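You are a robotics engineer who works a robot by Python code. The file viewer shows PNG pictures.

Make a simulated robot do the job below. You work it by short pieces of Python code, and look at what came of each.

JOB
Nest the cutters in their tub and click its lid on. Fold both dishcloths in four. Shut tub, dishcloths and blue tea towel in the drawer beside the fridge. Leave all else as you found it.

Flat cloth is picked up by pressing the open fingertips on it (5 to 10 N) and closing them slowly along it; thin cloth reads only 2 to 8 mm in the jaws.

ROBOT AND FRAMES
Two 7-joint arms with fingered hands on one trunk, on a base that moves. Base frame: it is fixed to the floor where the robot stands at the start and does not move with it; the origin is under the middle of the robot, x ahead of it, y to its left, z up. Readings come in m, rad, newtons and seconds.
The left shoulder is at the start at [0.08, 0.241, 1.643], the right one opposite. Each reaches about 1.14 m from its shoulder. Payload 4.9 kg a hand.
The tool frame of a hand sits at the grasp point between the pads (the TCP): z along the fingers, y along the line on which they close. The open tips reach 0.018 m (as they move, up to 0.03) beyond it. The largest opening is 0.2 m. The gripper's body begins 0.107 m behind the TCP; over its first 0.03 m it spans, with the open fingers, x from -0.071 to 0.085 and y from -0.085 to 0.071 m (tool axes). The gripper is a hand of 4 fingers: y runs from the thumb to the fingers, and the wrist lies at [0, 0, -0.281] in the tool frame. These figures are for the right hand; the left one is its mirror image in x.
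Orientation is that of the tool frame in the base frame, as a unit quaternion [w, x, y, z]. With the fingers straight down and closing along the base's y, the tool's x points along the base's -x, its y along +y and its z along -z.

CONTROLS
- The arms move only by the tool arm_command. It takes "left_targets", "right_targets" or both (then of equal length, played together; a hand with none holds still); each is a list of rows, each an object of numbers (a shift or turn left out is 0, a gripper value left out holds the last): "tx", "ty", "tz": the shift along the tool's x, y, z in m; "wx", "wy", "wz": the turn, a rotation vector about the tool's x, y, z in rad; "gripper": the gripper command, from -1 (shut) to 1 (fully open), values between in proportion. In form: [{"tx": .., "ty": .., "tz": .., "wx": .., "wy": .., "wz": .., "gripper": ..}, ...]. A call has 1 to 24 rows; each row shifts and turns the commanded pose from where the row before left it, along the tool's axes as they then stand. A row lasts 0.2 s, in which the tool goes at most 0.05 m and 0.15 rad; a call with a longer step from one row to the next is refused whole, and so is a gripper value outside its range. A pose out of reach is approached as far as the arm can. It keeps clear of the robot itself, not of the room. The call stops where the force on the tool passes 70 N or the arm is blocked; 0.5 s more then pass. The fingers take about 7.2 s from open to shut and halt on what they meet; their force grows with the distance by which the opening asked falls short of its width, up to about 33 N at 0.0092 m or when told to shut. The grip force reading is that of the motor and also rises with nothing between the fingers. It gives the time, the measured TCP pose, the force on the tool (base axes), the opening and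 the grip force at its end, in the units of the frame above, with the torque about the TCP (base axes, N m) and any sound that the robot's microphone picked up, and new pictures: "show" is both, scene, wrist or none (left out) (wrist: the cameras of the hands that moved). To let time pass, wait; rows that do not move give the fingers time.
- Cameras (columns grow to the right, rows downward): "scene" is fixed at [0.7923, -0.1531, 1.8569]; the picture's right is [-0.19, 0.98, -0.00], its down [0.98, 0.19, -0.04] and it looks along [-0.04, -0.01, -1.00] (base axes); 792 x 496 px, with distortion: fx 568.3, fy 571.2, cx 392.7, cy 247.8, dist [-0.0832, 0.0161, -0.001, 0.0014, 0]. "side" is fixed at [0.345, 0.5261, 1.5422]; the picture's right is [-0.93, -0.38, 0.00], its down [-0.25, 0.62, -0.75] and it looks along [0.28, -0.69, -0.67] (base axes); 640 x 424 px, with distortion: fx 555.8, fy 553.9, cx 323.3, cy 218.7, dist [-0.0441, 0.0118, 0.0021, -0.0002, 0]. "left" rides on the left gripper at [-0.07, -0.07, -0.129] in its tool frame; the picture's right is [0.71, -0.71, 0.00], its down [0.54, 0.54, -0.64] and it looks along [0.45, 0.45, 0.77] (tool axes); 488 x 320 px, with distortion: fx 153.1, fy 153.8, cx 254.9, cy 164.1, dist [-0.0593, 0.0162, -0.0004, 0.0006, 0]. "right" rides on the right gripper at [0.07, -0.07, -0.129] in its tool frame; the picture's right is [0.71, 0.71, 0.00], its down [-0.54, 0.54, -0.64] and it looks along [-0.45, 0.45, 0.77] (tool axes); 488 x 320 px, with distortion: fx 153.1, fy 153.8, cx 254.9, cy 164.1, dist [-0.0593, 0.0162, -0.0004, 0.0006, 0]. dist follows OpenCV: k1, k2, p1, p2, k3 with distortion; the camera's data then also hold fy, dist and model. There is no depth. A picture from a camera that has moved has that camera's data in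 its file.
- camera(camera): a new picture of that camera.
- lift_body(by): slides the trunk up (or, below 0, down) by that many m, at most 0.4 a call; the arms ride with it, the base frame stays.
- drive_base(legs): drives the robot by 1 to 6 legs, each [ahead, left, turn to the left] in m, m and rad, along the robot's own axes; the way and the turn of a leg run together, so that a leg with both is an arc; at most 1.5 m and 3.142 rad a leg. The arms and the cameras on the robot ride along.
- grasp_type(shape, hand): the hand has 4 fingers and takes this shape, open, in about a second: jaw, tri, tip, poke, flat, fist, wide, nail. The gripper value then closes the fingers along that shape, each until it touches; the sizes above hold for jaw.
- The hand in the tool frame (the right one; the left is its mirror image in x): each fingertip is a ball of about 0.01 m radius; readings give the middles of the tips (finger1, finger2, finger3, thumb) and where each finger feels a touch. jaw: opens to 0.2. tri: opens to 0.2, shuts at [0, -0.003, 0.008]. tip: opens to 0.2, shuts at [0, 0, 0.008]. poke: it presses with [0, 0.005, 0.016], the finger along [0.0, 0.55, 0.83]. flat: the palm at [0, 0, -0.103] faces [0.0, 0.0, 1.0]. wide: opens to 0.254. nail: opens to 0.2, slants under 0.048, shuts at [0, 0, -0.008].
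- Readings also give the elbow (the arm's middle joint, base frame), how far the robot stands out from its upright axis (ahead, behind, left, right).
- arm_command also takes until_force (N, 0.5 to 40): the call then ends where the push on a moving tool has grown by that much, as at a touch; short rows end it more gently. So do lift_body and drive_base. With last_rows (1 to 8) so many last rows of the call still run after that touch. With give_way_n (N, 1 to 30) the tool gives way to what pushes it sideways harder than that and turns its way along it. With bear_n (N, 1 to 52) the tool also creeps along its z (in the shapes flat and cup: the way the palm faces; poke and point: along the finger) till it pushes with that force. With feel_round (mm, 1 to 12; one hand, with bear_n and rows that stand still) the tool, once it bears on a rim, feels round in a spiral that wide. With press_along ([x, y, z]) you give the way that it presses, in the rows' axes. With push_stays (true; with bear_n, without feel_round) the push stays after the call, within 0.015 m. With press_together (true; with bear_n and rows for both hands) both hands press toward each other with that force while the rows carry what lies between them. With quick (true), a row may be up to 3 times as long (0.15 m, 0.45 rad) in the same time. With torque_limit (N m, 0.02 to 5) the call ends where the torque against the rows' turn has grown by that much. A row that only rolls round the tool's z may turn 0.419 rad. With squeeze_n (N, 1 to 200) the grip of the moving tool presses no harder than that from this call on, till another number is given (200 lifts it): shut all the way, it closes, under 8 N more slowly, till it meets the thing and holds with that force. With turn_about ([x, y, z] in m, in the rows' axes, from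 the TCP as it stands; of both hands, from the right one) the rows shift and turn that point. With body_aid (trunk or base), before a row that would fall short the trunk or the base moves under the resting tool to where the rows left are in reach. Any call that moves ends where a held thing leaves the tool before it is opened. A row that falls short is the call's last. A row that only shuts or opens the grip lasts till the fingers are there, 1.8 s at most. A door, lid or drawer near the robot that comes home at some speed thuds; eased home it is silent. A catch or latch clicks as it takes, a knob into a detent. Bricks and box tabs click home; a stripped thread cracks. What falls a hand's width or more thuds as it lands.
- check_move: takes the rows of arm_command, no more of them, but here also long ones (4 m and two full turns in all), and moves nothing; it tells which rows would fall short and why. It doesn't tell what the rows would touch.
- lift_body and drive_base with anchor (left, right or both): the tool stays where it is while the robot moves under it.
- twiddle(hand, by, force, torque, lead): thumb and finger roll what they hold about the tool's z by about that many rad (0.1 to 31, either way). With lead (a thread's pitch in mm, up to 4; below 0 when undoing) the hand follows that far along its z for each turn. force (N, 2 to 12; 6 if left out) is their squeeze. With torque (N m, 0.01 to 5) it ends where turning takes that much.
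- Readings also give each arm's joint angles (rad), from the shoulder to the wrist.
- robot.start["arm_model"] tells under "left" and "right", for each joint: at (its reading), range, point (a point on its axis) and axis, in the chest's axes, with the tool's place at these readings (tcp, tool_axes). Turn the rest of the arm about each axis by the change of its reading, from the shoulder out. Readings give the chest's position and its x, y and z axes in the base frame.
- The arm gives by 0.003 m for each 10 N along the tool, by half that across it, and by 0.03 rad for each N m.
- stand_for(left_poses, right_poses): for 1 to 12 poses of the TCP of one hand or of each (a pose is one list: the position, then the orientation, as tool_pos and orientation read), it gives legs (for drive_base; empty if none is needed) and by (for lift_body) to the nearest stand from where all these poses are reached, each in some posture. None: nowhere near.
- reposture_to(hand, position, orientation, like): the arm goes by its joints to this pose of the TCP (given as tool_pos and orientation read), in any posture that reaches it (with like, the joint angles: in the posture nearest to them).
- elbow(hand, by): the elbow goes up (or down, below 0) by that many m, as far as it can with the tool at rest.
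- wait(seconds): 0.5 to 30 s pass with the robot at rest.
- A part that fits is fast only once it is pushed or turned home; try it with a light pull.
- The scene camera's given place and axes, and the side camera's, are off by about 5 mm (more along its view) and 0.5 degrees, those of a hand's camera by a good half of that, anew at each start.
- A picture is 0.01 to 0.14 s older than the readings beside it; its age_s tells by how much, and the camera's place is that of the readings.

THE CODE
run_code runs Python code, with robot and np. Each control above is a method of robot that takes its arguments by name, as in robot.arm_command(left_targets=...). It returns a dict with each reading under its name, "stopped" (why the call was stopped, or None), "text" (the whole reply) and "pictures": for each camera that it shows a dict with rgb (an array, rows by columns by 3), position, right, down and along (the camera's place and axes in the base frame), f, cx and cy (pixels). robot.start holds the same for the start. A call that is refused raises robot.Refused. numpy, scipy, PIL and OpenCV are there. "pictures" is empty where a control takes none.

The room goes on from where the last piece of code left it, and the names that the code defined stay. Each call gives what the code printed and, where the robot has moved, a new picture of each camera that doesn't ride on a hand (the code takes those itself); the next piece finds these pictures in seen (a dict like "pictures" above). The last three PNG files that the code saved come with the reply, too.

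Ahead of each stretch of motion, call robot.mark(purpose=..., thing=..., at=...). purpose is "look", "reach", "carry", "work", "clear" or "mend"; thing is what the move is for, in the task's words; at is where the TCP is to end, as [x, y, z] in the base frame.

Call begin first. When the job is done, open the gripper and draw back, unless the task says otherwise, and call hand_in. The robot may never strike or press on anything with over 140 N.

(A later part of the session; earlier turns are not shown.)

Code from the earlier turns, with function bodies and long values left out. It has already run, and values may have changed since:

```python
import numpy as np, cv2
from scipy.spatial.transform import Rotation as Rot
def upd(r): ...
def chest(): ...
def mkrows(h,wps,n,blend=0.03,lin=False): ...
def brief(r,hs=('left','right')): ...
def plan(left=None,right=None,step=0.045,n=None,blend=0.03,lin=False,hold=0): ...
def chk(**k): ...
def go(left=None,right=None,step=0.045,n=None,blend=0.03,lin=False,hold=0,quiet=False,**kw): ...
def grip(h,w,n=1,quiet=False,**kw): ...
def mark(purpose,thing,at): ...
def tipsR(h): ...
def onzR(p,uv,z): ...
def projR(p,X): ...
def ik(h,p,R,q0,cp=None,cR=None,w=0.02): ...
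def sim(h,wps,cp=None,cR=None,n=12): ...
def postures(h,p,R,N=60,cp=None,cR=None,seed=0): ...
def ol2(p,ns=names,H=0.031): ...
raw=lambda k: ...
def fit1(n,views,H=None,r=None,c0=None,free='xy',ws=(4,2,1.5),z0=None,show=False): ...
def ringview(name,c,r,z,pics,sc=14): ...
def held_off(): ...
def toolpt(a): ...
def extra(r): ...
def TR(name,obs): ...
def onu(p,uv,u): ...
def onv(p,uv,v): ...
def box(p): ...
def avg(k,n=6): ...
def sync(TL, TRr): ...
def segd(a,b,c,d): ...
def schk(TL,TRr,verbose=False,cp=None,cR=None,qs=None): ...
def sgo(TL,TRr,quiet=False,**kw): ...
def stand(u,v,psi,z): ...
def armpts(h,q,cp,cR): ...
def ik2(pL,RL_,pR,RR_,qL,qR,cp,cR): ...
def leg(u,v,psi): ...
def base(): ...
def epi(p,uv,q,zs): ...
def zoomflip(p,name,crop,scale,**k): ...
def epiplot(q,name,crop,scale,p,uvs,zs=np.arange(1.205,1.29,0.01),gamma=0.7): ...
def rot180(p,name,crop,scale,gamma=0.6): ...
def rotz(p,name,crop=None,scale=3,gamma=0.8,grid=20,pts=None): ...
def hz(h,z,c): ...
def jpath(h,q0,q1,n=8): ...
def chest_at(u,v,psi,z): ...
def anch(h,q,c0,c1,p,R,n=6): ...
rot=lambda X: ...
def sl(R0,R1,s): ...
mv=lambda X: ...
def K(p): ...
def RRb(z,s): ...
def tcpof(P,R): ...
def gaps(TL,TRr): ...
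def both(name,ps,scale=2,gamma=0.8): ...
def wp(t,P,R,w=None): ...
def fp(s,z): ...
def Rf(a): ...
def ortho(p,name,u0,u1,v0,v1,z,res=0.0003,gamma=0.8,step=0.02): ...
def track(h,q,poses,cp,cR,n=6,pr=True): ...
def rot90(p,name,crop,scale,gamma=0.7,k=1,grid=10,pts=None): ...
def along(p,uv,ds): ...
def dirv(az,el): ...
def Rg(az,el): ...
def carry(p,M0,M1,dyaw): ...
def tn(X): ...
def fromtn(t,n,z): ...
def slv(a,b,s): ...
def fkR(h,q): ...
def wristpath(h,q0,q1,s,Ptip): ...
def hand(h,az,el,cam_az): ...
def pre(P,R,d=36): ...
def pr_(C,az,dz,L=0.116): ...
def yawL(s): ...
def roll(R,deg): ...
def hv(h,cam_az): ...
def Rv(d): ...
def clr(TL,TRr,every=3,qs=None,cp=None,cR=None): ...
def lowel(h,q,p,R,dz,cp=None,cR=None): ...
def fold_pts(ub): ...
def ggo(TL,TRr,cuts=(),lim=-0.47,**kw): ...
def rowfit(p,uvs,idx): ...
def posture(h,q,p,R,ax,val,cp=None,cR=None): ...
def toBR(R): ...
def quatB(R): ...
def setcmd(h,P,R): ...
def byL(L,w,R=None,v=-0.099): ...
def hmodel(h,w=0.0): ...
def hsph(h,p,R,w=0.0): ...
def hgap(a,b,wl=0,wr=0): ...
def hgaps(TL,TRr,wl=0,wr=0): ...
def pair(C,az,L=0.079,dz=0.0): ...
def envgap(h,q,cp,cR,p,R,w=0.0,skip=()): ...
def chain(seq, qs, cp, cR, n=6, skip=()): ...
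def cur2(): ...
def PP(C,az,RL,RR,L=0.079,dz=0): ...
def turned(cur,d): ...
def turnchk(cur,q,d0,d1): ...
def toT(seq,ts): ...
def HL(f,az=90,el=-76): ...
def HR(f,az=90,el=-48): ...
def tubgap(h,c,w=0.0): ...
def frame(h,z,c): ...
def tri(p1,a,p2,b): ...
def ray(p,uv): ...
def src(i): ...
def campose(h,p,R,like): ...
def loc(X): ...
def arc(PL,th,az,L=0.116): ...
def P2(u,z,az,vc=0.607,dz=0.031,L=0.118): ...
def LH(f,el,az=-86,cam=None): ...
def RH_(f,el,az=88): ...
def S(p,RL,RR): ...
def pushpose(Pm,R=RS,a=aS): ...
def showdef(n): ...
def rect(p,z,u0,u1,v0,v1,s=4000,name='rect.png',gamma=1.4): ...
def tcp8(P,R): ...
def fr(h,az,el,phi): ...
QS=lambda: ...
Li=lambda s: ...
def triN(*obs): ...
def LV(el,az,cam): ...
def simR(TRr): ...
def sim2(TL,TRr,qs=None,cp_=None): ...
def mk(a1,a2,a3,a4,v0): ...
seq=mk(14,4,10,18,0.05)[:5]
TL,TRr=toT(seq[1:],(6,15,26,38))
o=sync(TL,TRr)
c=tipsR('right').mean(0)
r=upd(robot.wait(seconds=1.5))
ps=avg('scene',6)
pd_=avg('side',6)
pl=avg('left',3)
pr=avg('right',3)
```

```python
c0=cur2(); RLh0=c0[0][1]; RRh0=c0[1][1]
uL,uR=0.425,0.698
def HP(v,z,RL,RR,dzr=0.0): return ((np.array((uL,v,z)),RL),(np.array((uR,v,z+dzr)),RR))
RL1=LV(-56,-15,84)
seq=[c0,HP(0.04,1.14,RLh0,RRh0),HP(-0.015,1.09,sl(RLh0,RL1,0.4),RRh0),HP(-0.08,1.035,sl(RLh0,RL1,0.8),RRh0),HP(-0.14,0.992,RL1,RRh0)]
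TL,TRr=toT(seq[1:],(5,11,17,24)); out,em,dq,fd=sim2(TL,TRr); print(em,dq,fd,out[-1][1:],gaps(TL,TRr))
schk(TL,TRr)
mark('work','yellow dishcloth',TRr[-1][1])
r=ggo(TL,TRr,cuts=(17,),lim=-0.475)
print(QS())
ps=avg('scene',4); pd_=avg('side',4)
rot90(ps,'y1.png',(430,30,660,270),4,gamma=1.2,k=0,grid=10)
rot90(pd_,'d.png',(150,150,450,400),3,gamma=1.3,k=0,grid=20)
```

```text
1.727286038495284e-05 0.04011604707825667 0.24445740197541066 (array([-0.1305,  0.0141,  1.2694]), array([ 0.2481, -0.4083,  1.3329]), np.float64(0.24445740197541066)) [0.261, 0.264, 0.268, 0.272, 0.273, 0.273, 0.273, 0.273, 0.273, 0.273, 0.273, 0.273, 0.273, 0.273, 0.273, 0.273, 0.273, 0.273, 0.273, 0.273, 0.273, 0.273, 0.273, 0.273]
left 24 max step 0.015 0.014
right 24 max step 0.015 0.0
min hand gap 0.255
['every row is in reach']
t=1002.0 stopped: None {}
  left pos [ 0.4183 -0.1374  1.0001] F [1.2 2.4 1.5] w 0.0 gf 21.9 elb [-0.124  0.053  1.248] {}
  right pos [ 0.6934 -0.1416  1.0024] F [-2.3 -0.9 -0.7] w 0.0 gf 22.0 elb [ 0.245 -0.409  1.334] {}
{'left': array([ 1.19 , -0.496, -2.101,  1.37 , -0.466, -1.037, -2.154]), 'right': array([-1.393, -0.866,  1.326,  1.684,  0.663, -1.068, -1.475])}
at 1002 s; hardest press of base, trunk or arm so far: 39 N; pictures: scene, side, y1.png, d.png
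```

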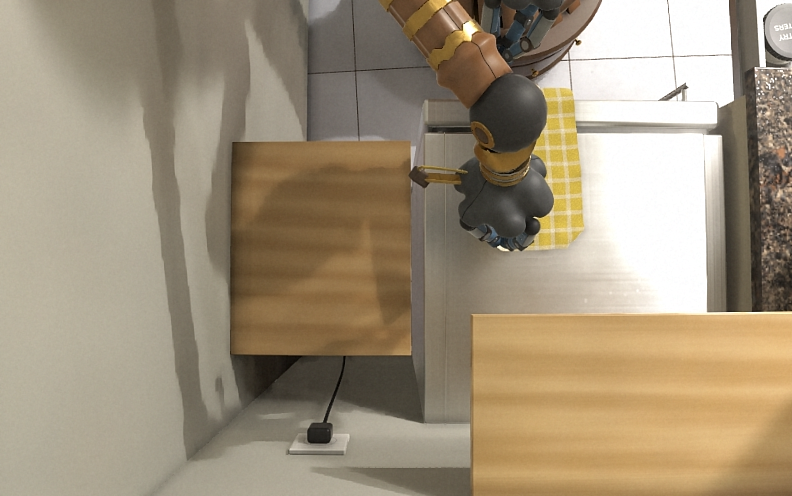

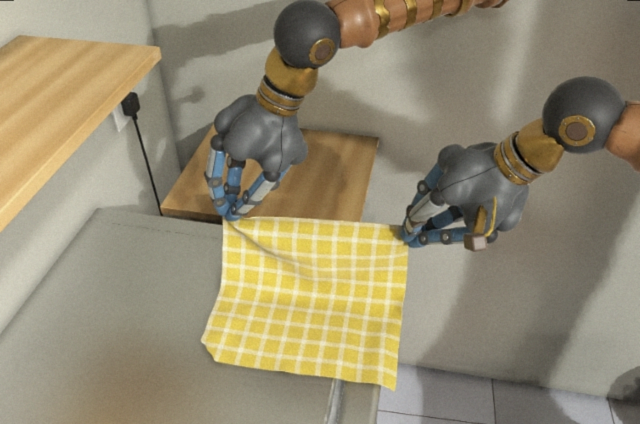

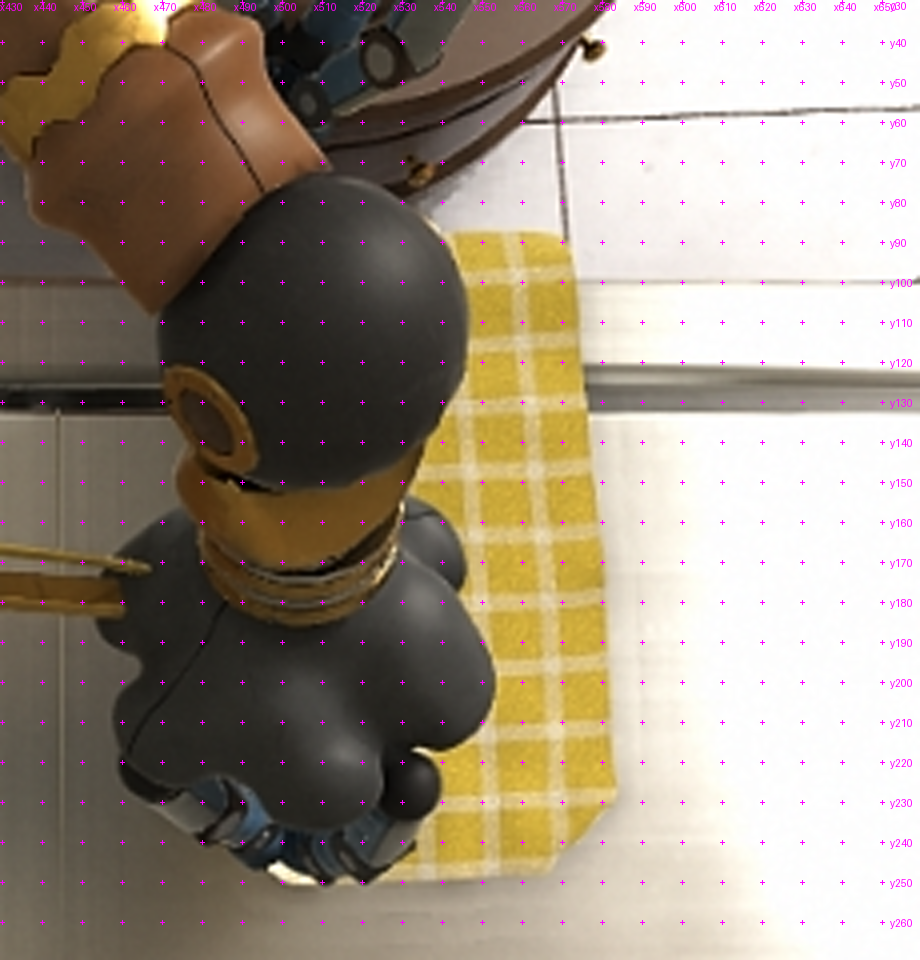

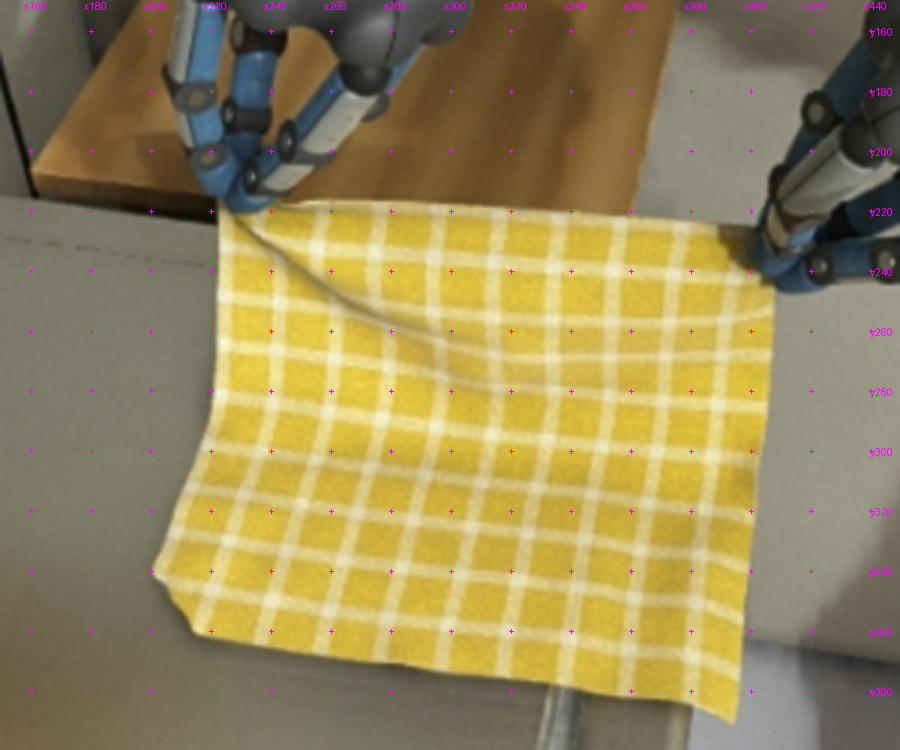

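```python
print('C',triN((pd_,(395,390)),(ps,(571,88))))
for nm,a,b in [('b1',(379,384),(572,96)),('b5',(297,373),(579,163)),('b9',(214,361),(583,228))]:
    print(nm,triN((pd_,a),(ps,b)),np.round(onzR(ps,b,0.853),4),np.round(onzR(pd_,a,0.853),4))
print('far edge',np.round(onzR(ps,(567,247),0.853),4),np.round(onzR(ps,(540,249),0.853),4))
print('near edge',np.round(onzR(ps,(545,87),0.85),4),np.round(onzR(ps,(558,87),0.85),4))
pl=avg('left',3); pr=avg('right',3)
rot90(pl,'l.png',(140,0,400,200),4,gamma=1.0,k=2,grid=20)
rot90(pr,'r.png',(180,0,488,220),3,gamma=1.0,k=2,grid=20)
print(tipsR('left').mean(0),tipsR('right').mean(0))
```

```text
C (array([0.4194, 0.0234, 0.8406]), [0.0015, 0.0015])
b1 (array([0.4399, 0.0227, 0.8496]), [0.0014, 0.0014]) [0.4395 0.0212 0.853 ] [0.4412 0.0254 0.853 ]
b5 (array([0.5589, 0.0309, 0.8515]), [0.0018, 0.0018]) [0.5609 0.031  0.853 ] [0.5569 0.0311 0.853 ]
b9 (array([0.6775, 0.0361, 0.8536]), [0.0006, 0.0006]) [0.6769 0.036  0.853 ] [0.6783 0.036  0.853 ]
far edge [0.7104 0.0067 0.853 ] [ 0.7137 -0.0418  0.853 ]
near edge [ 0.4224 -0.0268  0.85  ] [ 0.4223 -0.003   0.85  ]
[ 0.4249 -0.1396  0.99  ] [ 0.6974 -0.1386  0.9923]
at 1002 s; hardest press of base, trunk or arm so far: 39 N; pictures: l.png, r.png
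```

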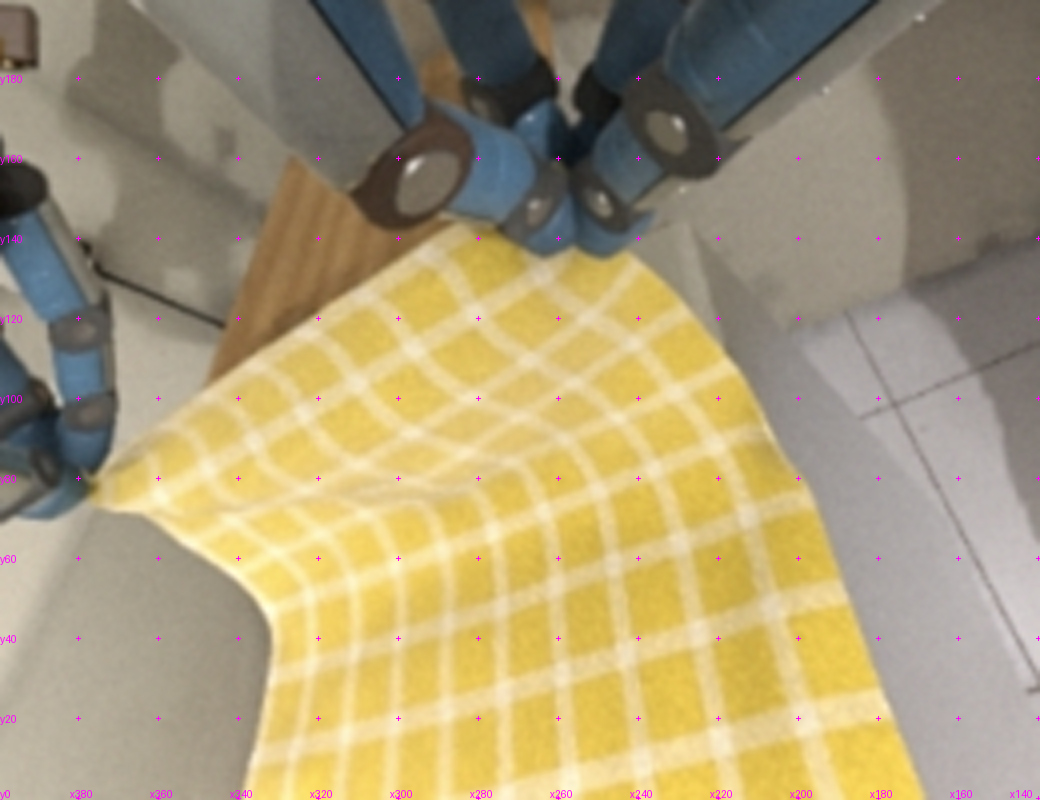

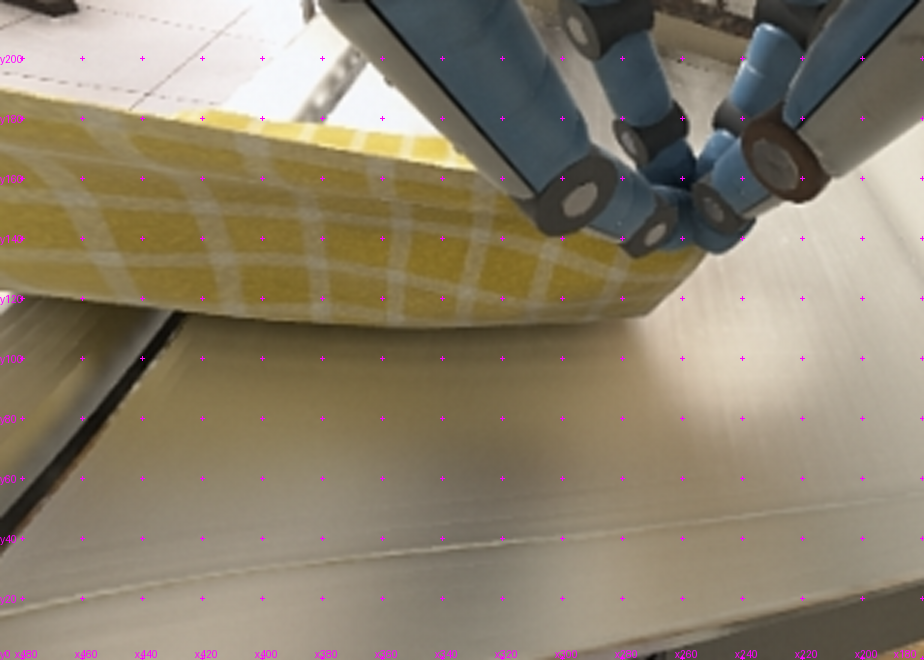

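```python
c0=cur2()
d=np.array([-0.036,-0.028,0.0])
TL=[wp(3,c0[0][0]+[-0.022,-0.008,0],c0[0][1]),wp(7,c0[0][0]+d,c0[0][1])]
TRr=[wp(3,c0[1][0]+[-0.022,-0.008,0],c0[1][1]),wp(7,c0[1][0]+d,c0[1][1])]
out,em,dq,fd=sim2(TL,TRr); print(em,dq,fd,out[-1][1:])
mark('work','yellow dishcloth',TRr[-1][1])
r=ggo(TL,TRr)
ps=avg('scene',4); pd_=avg('side',4)
rot90(ps,'y1.png',(430,30,620,270),4,gamma=1.2,k=0,grid=10)
rot90(pd_,'d.png',(200,190,460,400),4,gamma=1.3,k=0,grid=10)
```

```text
1.0637139790198243e-05 0.029022960818076093 0.24425083862275462 (array([-0.1444,  0.0497,  1.2441]), array([ 0.2094, -0.4329,  1.3348]), np.float64(0.24425083862275462))
t=1004.0 stopped: None {}
  left pos [ 0.3828 -0.1664  1.    ] F [2.  0.2 0.6] w 0.0 gf 22.1 elb [-0.142  0.065  1.237] {}
  right pos [ 0.6573 -0.17    1.0024] F [-1.4 -0.6 -1.2] w 0.0 gf 22.3 elb [ 0.206 -0.432  1.336] {}
at 1004 s; hardest press of base, trunk or arm so far: 39 N; pictures: scene, side, y1.png, d.png
```

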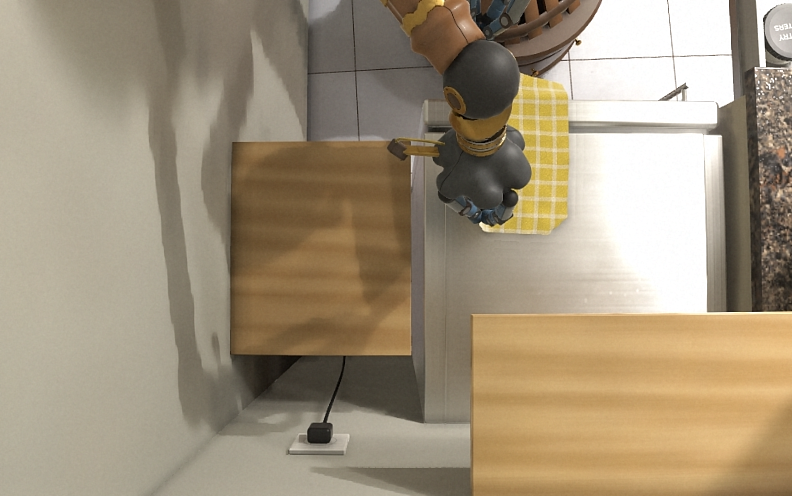

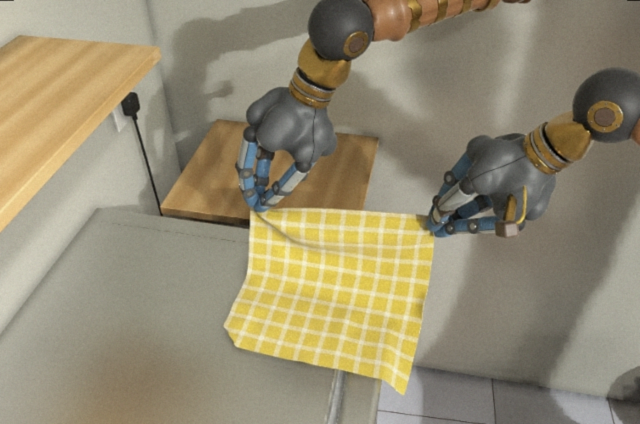

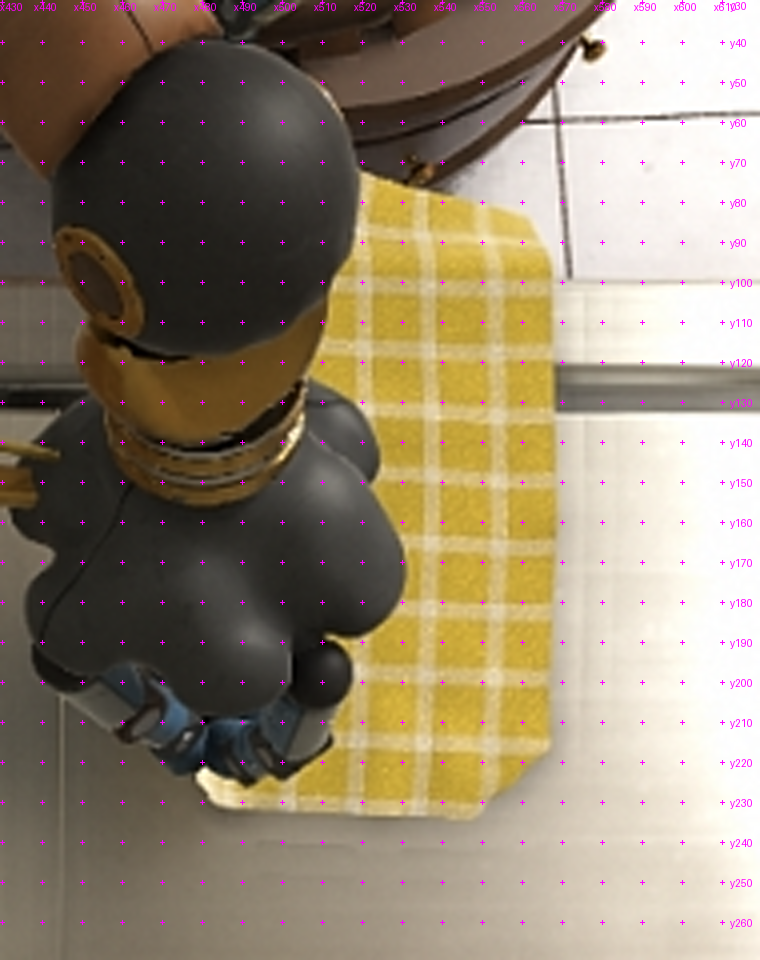

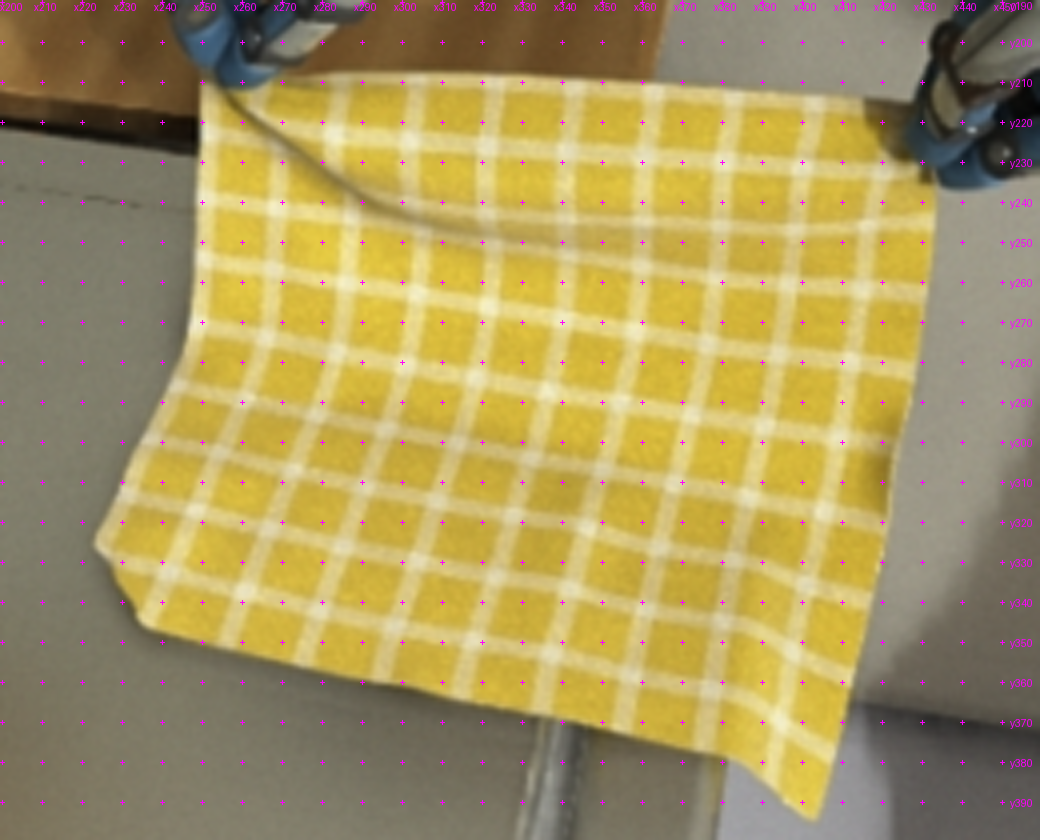

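```python
print('C',triN((pd_,(403,395)),(ps,(561,84))))
c0=cur2()
d=np.array([0.031,-0.016,0.0])
TL=[wp(3,c0[0][0]+[0.021,-0.003,0],c0[0][1]),wp(7,c0[0][0]+d,c0[0][1])]
TRr=[wp(3,c0[1][0]+[0.021,-0.003,0],c0[1][1]),wp(7,c0[1][0]+d,c0[1][1])]
out,em,dq,fd=sim2(TL,TRr); print(em,dq,fd,out[-1][1:])
mark('work','yellow dishcloth',TRr[-1][1])
r=ggo(TL,TRr)
ps=avg('scene',4); pd_=avg('side',4)
rot90(ps,'y1.png',(430,30,620,270),4,gamma=1.2,k=0,grid=10)
rot90(pd_,'d.png',(200,180,460,400),4,gamma=1.3,k=0,grid=10)
```

```text
C (array([0.405 , 0.0131, 0.8149]), [0.0001, 0.0001])
1.1955285499472025e-05 0.03005257340046885 0.23661882754499552 (array([-0.1115,  0.0342,  1.2602]), array([ 0.2302, -0.4311,  1.3433]), np.float64(0.23661882754499552))
t=1005.7 stopped: None {}
  left pos [ 0.4137 -0.1824  1.0003] F [ 1.7  1.7 -0.6] w 0.0 gf 22.1 elb [-0.118  0.035  1.261] {}
  right pos [ 0.6885 -0.1852  1.0019] F [-1.7  0.2 -1.2] w 0.0 gf 22.1 elb [ 0.226 -0.428  1.342] {}
at 1006 s; hardest press of base, trunk or arm so far: 39 N; pictures: scene, side, y1.png, d.png
```

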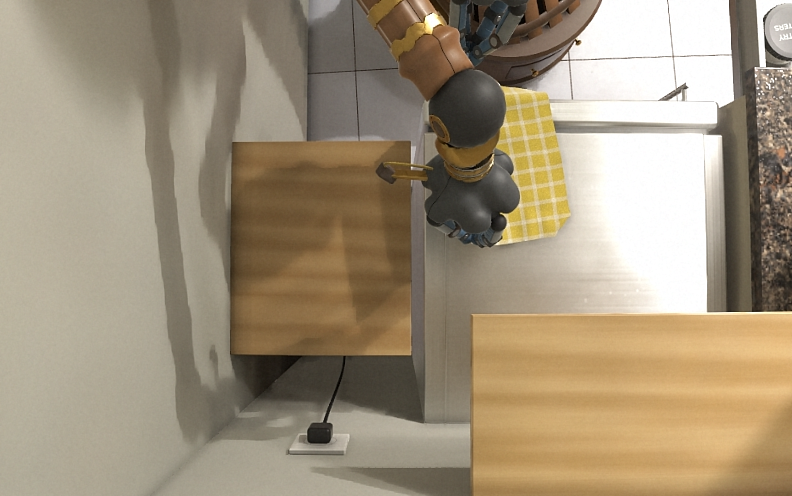

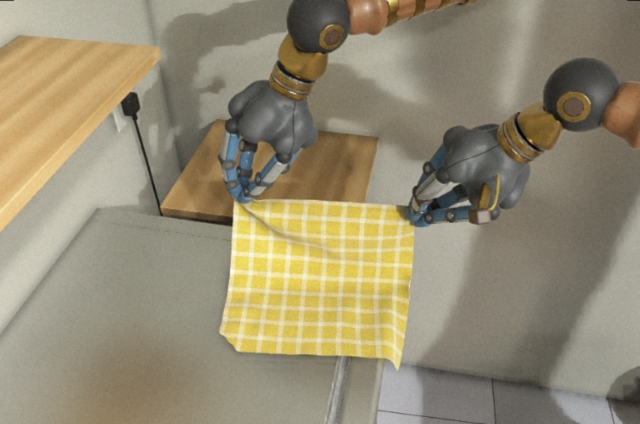

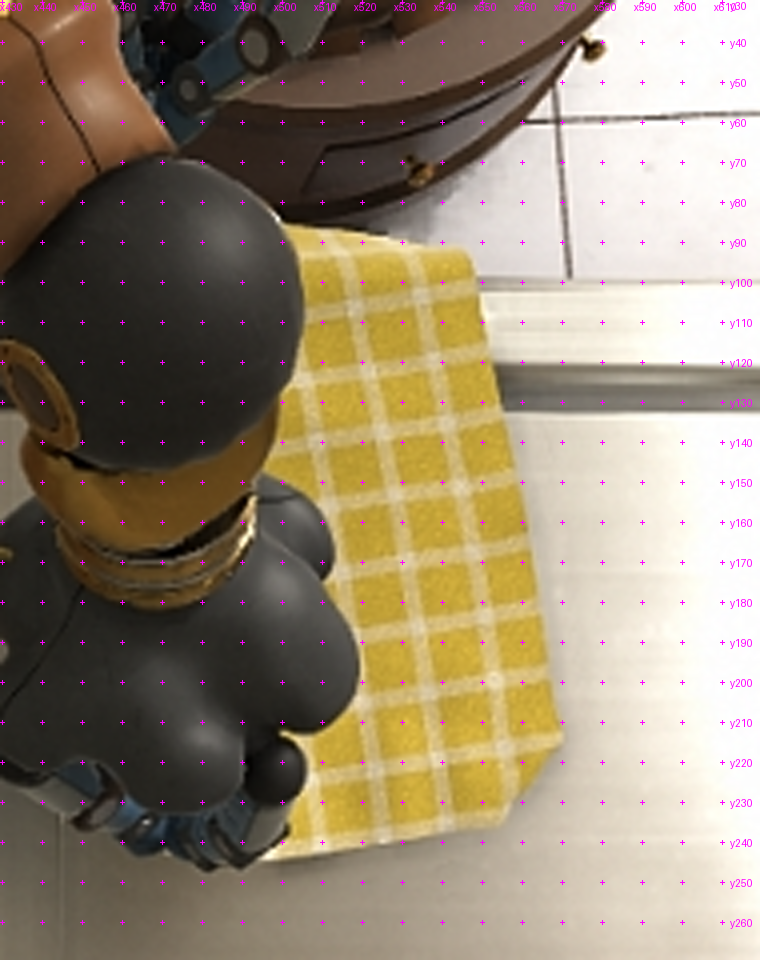

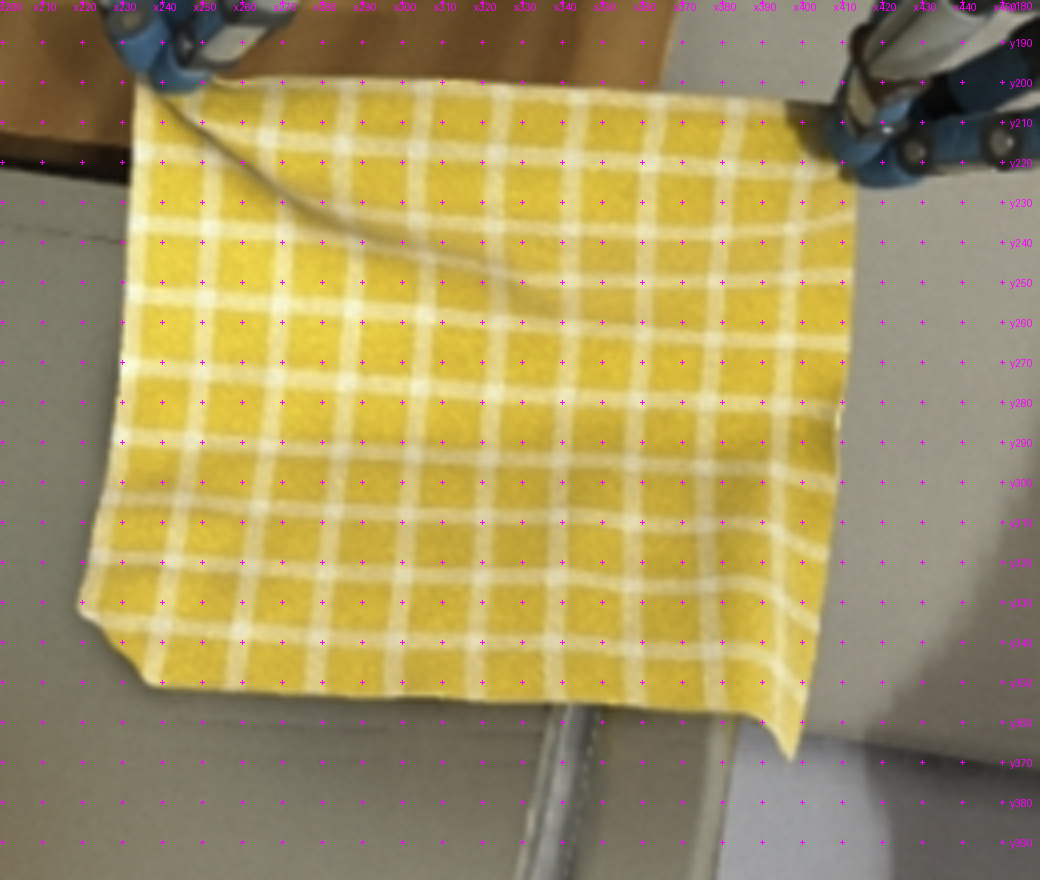

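```python
c0=cur2()
uL,uR=0.414,0.688
seq=[c0,((np.array((0.417,-0.12,1.055)),sl(RL1,RLh0,0.3)),(np.array((0.691,-0.12,1.055)),RRh0)),HP(-0.02,1.125,sl(RL1,RLh0,0.6),RRh0),HP(0.045,1.152,sl(RL1,RLh0,0.7),RRh0)]
TL,TRr=toT(seq[1:],(5,11,18)); out,em,dq,fd=sim2(TL,TRr); print(em,dq,fd,out[-1][1:]); schk(TL,TRr)
mark('mend','yellow dishcloth',TRr[-1][1])
r=ggo(TL,TRr)
r=upd(robot.wait(seconds=1.2))
ps=avg('scene',3); pd_=avg('side',3); pl=avg('left',2); pr=avg('right',2)
rot90(ps,'y1.png',(540,30,700,260),4,gamma=1.0,k=0,grid=10)
rot90(pd_,'d.png',(160,200,440,400),4,gamma=1.3,k=0,grid=10)
rot90(pl,'l.png',(140,0,400,200),4,gamma=1.0,k=2,grid=10)
```

```text
2.8972865016288375e-05 0.07639985566503493 0.2368134568995981 (array([-0.1264,  0.1259,  1.2144]), array([ 0.358 , -0.3421,  1.3659]), np.float64(0.27809561168034647))
left 18 max step 0.024 0.013
right 18 max step 0.024 0.001
min hand gap 0.263
['every row is in reach']
t=1010.2 stopped: None {}
  left pos [0.4076 0.0481 1.161 ] F [ 2.1 -1.1 -0.1] w 0.0 gf 21.5 elb [-0.13   0.13   1.212] {}
  right pos [0.6835 0.0439 1.1613] F [-1.4 -1.4 -0.4] w 0.0 gf 22.4 elb [ 0.345 -0.333  1.348] {}
at 1012 s; hardest press of base, trunk or arm so far: 39 N; pictures: scene, side, y1.png, d.png, l.png
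```

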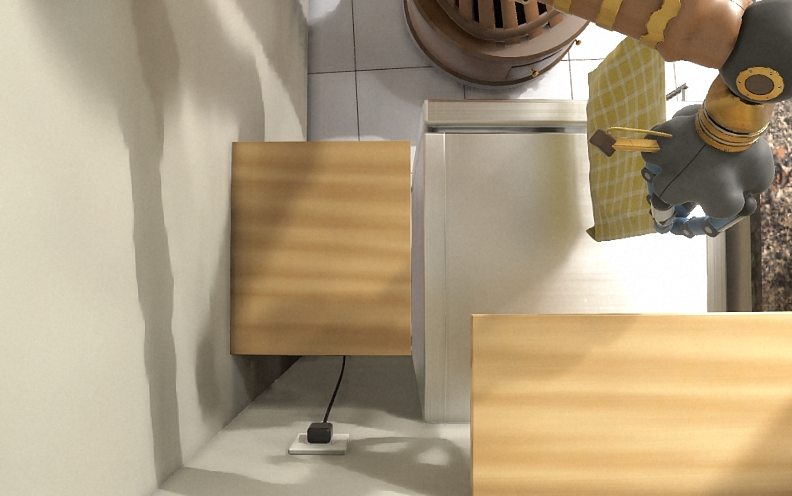

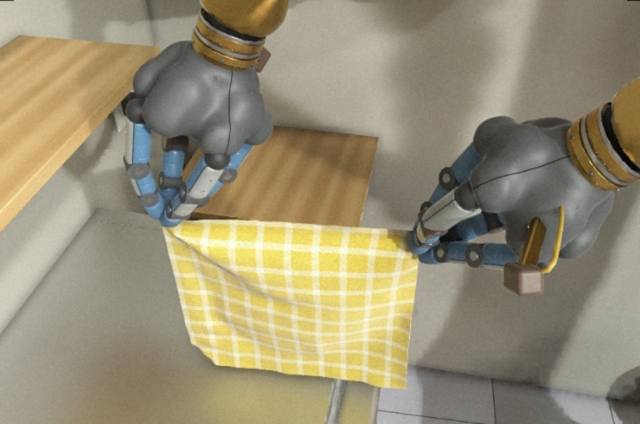

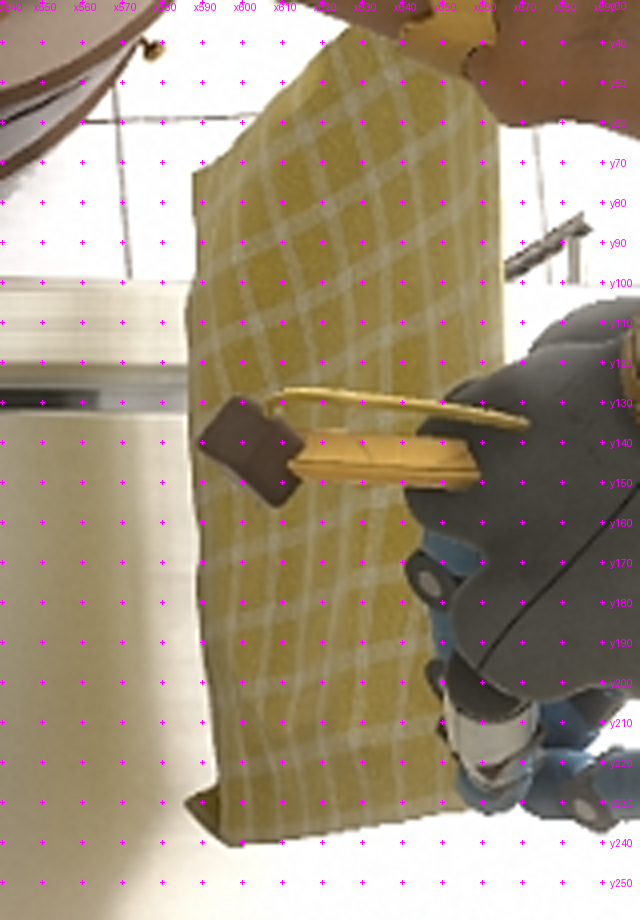

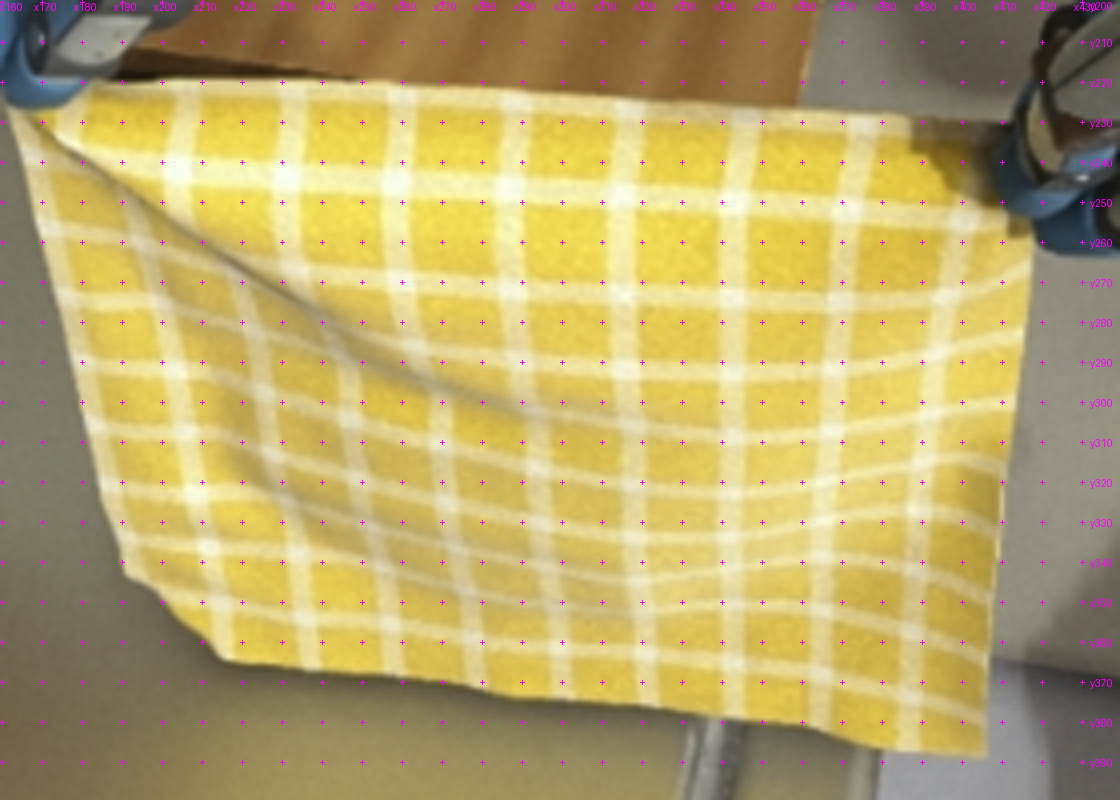

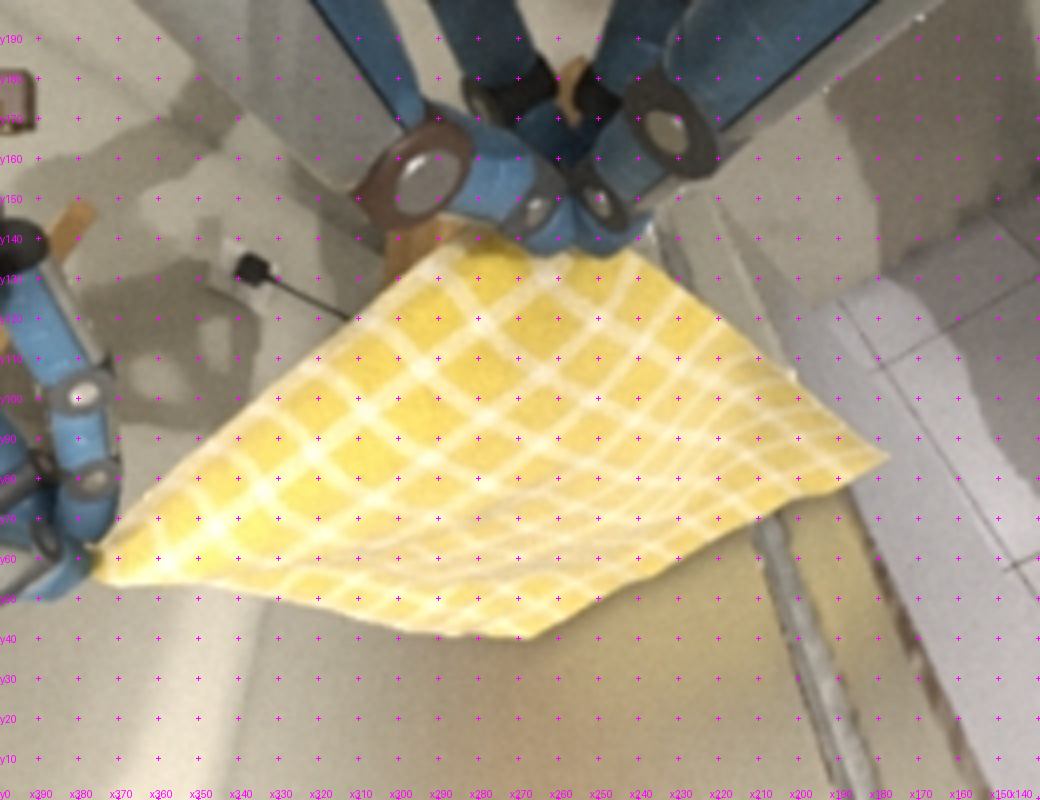

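```python
print('C',triN((pd_,(406,388)),(ps,(587.5,72)),(pl,(177,86))))
c0=cur2(); RLc0=c0[0][1]
seq=[c0,HP(0.035,1.135,RLc0,RRh0),HP(-0.015,1.09,sl(RLc0,RL1,0.4),RRh0),HP(-0.08,1.035,sl(RLc0,RL1,0.8),RRh0),HP(-0.135,0.992,RL1,RRh0)]
TL,TRr=toT(seq[1:],(3,9,15,22))
mark('work','yellow dishcloth',TRr[-1][1])
r=ggo(TL,TRr,lim=-0.475)
ps=avg('scene',4); pd_=avg('side',4)
rot90(ps,'y1.png',(430,30,620,270),4,gamma=1.2,k=0,grid=10)
rot90(pd_,'d.png',(190,200,450,410),4,gamma=1.3,k=0,grid=10)
```

```text
C (array([0.4042, 0.0408, 0.8803]), [0.001, 0.0007, 0.0016])
t=1016.6 stopped: None {}
  left pos [ 0.4082 -0.1339  1.0018] F [0.7 0.5 1.2] w 0.0 gf 22.4 elb [-0.133  0.065  1.239] {}
  right pos [ 0.6831 -0.1375  1.0029] F [-0.6 -0.4 -0.2] w 0.0 gf 22.4 elb [ 0.231 -0.402  1.32 ] {}
at 1017 s; hardest press of base, trunk or arm so far: 39 N; pictures: scene, side, y1.png, d.png
```

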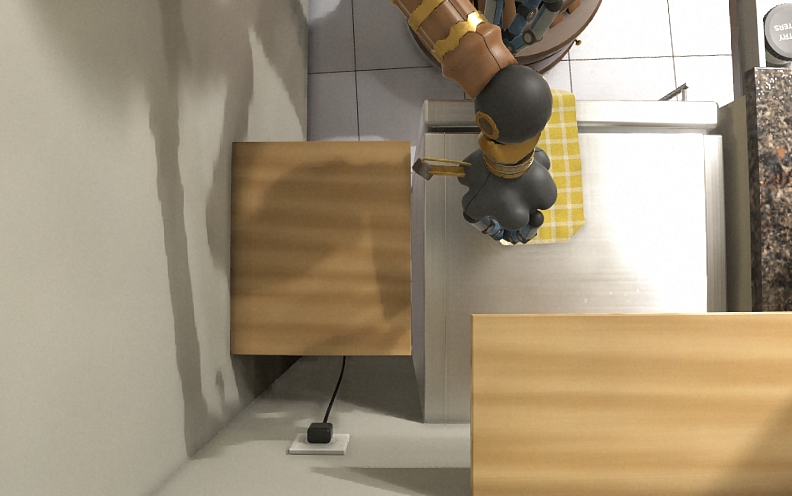

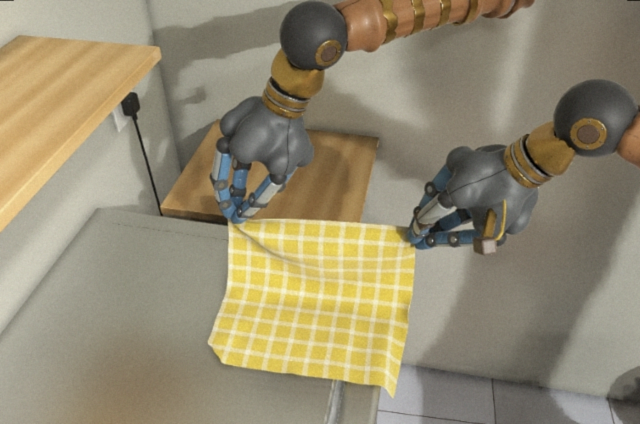

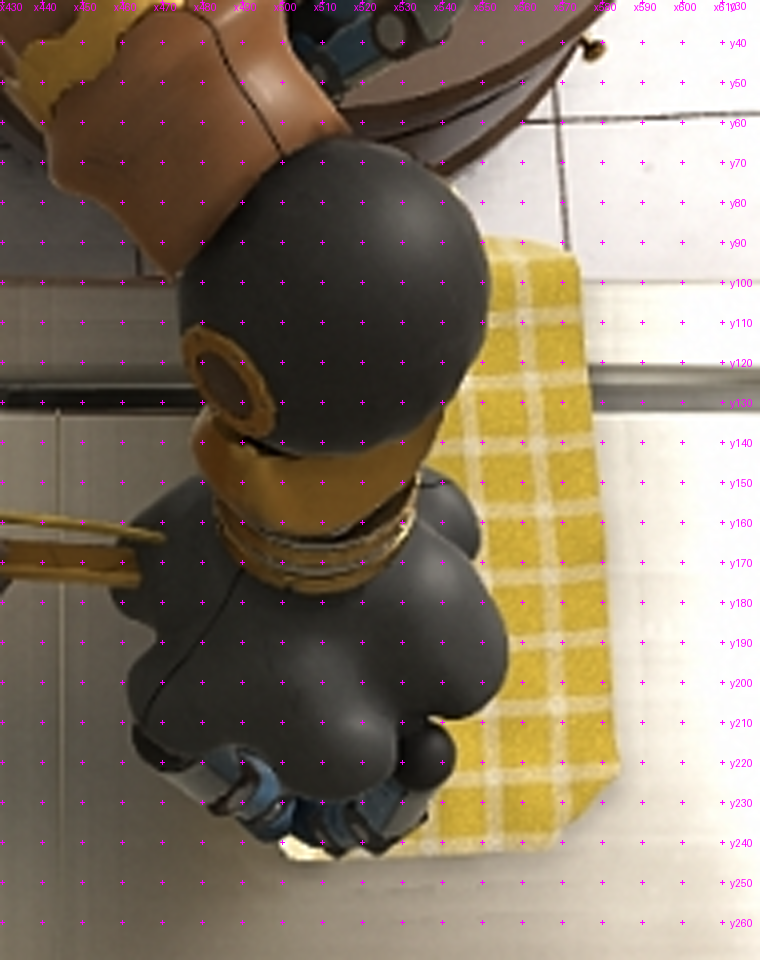

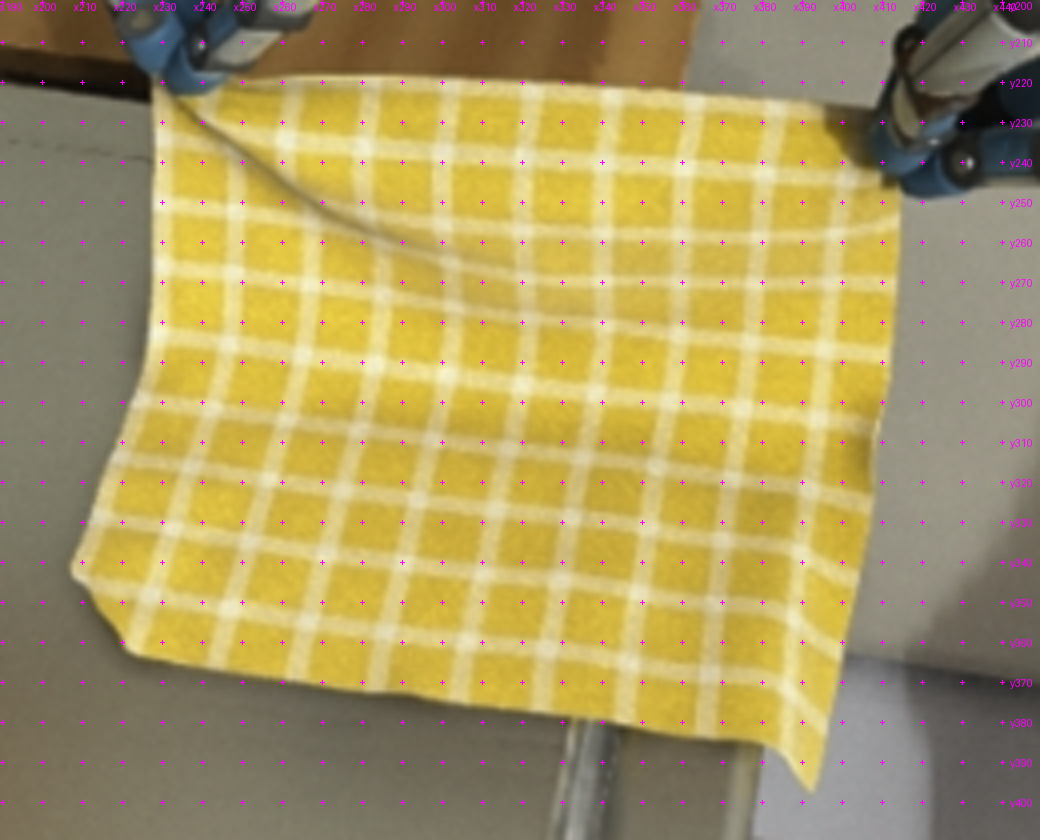

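```python
print('C',triN((pd_,(392.5,397.5)),(ps,(571,92))))
for nm,a,b in [('b2',(365,383),(575,108)),('b5',(304,375),(580,157)),('b9',(223,363),(584,222))]:
    print(nm,triN((pd_,a),(ps,b)),np.round(onzR(ps,b,0.853),4))
def Ru(d): return Rot.from_rotvec([np.radians(d),0,0]).as_matrix()
c0=cur2(); RLa_,RRa_=c0[0][1],c0[1][1]
def FB(tl,tr):
    return [c0,((np.array((uL,-0.085,0.974)),Ru(-tl*0.25)@RLa_),(np.array((uR,-0.085,0.976)),Ru(-tr*0.25)@RRa_)),
     ((np.array((uL,-0.03,0.932)),Ru(-tl*0.65)@RLa_),(np.array((uR,-0.03,0.938)),Ru(-tr*0.65)@RRa_)),
     ((np.array((uL,0.017,0.879)),Ru(-tl)@RLa_),(np.array((uR,0.016,0.895)),Ru(-tr)@RRa_))]
for tl,tr in [(35,15),(42,22),(35,28)]:
    seq=FB(tl,tr); TL,TRr=toT(seq[1:],(5,11,18)); out,em,dq,fd=sim2(TL,TRr)
    print(tl,tr,'err %.2f dq %.2f fd %.2f'%(em,dq,fd),{h:q.round(1) for h,q in out[-1][0].items()},out[-1][1].round(2),out[-1][2].round(2)); schk(TL,TRr)
q=chain(seq,QS(),*chest())
```

```text
C (array([0.4217, 0.0276, 0.8263]), [0.0021, 0.0021])
b2 (array([0.4607, 0.0267, 0.8512]), [0.0002, 0.0002]) [0.4614 0.0261 0.853 ]
b5 (array([0.5483, 0.0326, 0.8525]), [0.0018, 0.0018]) [0.5501 0.0331 0.853 ]
b9 (array([0.6653, 0.0373, 0.8537]), [0.0011, 0.0011]) [0.6662 0.038  0.853 ]
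35 15 err 0.07 dq 0.14 fd 0.24 {'left': array([ 1.4, -0.2, -2. ,  1.2,  0.8, -0.8, -2.8]), 'right': array([-1.9, -0.6,  1.6,  1.4,  0.2, -1.3, -1.4])} [-0.13  0.19  1.2 ] [ 0.28 -0.24  1.25]
left 18 max step 0.015 0.043
right 18 max step 0.014 0.019
min hand gap 0.264
['right hand would fall short: row 17 (row 17: joint 1 at its end (1 is at the shoulder); short by 0.006 m and 0.0 rad; another posture of the arm reaches the last pose; with body_aid the robot looks for a place from which the rows are in reach)']
42 22 err 0.24 dq 0.16 fd 0.24 {'left': array([ 1.5, -0.2, -1.9,  1.2,  0.9, -0.9, -2.9]), 'right': array([-1.9, -0.5,  1.6,  1.4,  0.1, -1.3, -1.4])} [-0.12  0.19  1.2 ] [ 0.27 -0.23  1.24]
left 18 max step 0.015 0.052
right 18 max step 0.014 0.027
min hand gap 0.264
['right hand would fall short: row 15, 16, 17 (row 15: joint 1 at its end (1 is at the shoulder); short by 0.011 m and 0.017 rad; another posture of the arm reaches the last pose; with body_aid the robot looks for a place from which the rows are in reach)']
35 28 err 0.40 dq 0.17 fd 0.24 {'left': array([ 1.4, -0.2, -2. ,  1.2,  0.8, -0.8, -2.8]), 'right': array([-1.9, -0.5,  1.6,  1.4, -0. , -1.4, -1.4])} [-0.13  0.19  1.2 ] [ 0.26 -0.22  1.24]
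left 18 max step 0.015 0.043
right 18 max step 0.015 0.035
min hand gap 0.264
['right hand would fall short: row 13, 14, 15, 16, 17 (row 13: joint 1 at its end (1 is at the shoulder); short by 0.005 m and 0.017 rad; another posture of the arm reaches the last pose; with body_aid the robot looks for a place from which the rows are in reach)']
[ 0.55 -0.14  0.99] hg 0.151 | l [ 1.2 -0.5 -2.1  1.4 -0.4 -1.1 -2.1] e0.00 el[-0.13  0.06  1.24] (0.13, 'fridge') | r [-1.4 -0.8  1.3  1.7  0.6 -1.1 -1.5] e0.00 el[ 0.23 -0.4   1.32] (0.111, 'shelf')
[ 0.55 -0.08  0.98] hg 0.151 | l [ 1.2 -0.3 -2.1  1.5 -0.1 -1.  -2.2] e0.00 el[-0.14  0.11  1.22] (0.111, 'fridge') | r [-1.5 -0.8  1.4  1.7  0.5 -1.2 -1.4] e0.00 el[ 0.27 -0.36  1.31] (0.112, 'fridge')
[ 0.55 -0.03  0.94] hg 0.152 | l [ 1.2 -0.2 -2.   1.4  0.3 -0.9 -2.4] e0.00 el[-0.15  0.18  1.2 ] (0.069, 'fridge') | r [-1.8 -0.8  1.4  1.5  0.3 -1.3 -1.2] e0.00 el[ 0.32 -0.29  1.3 ] (0.073, 'fridge')
[0.55 0.02 0.89] hg 0.153 | l [ 1.4 -0.2 -2.   1.2  0.8 -0.8 -2.8] e0.00 el[-0.13  0.19  1.2 ] (0.021, 'fridge') | r [-1.9 -0.5  1.6  1.4 -0.  -1.4 -1.4] e0.40 el[ 0.26 -0.22  1.24] (0.029, 'fridge')
at 1017 s; hardest press of base, trunk or arm so far: 39 N; pictures: scene, side
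```

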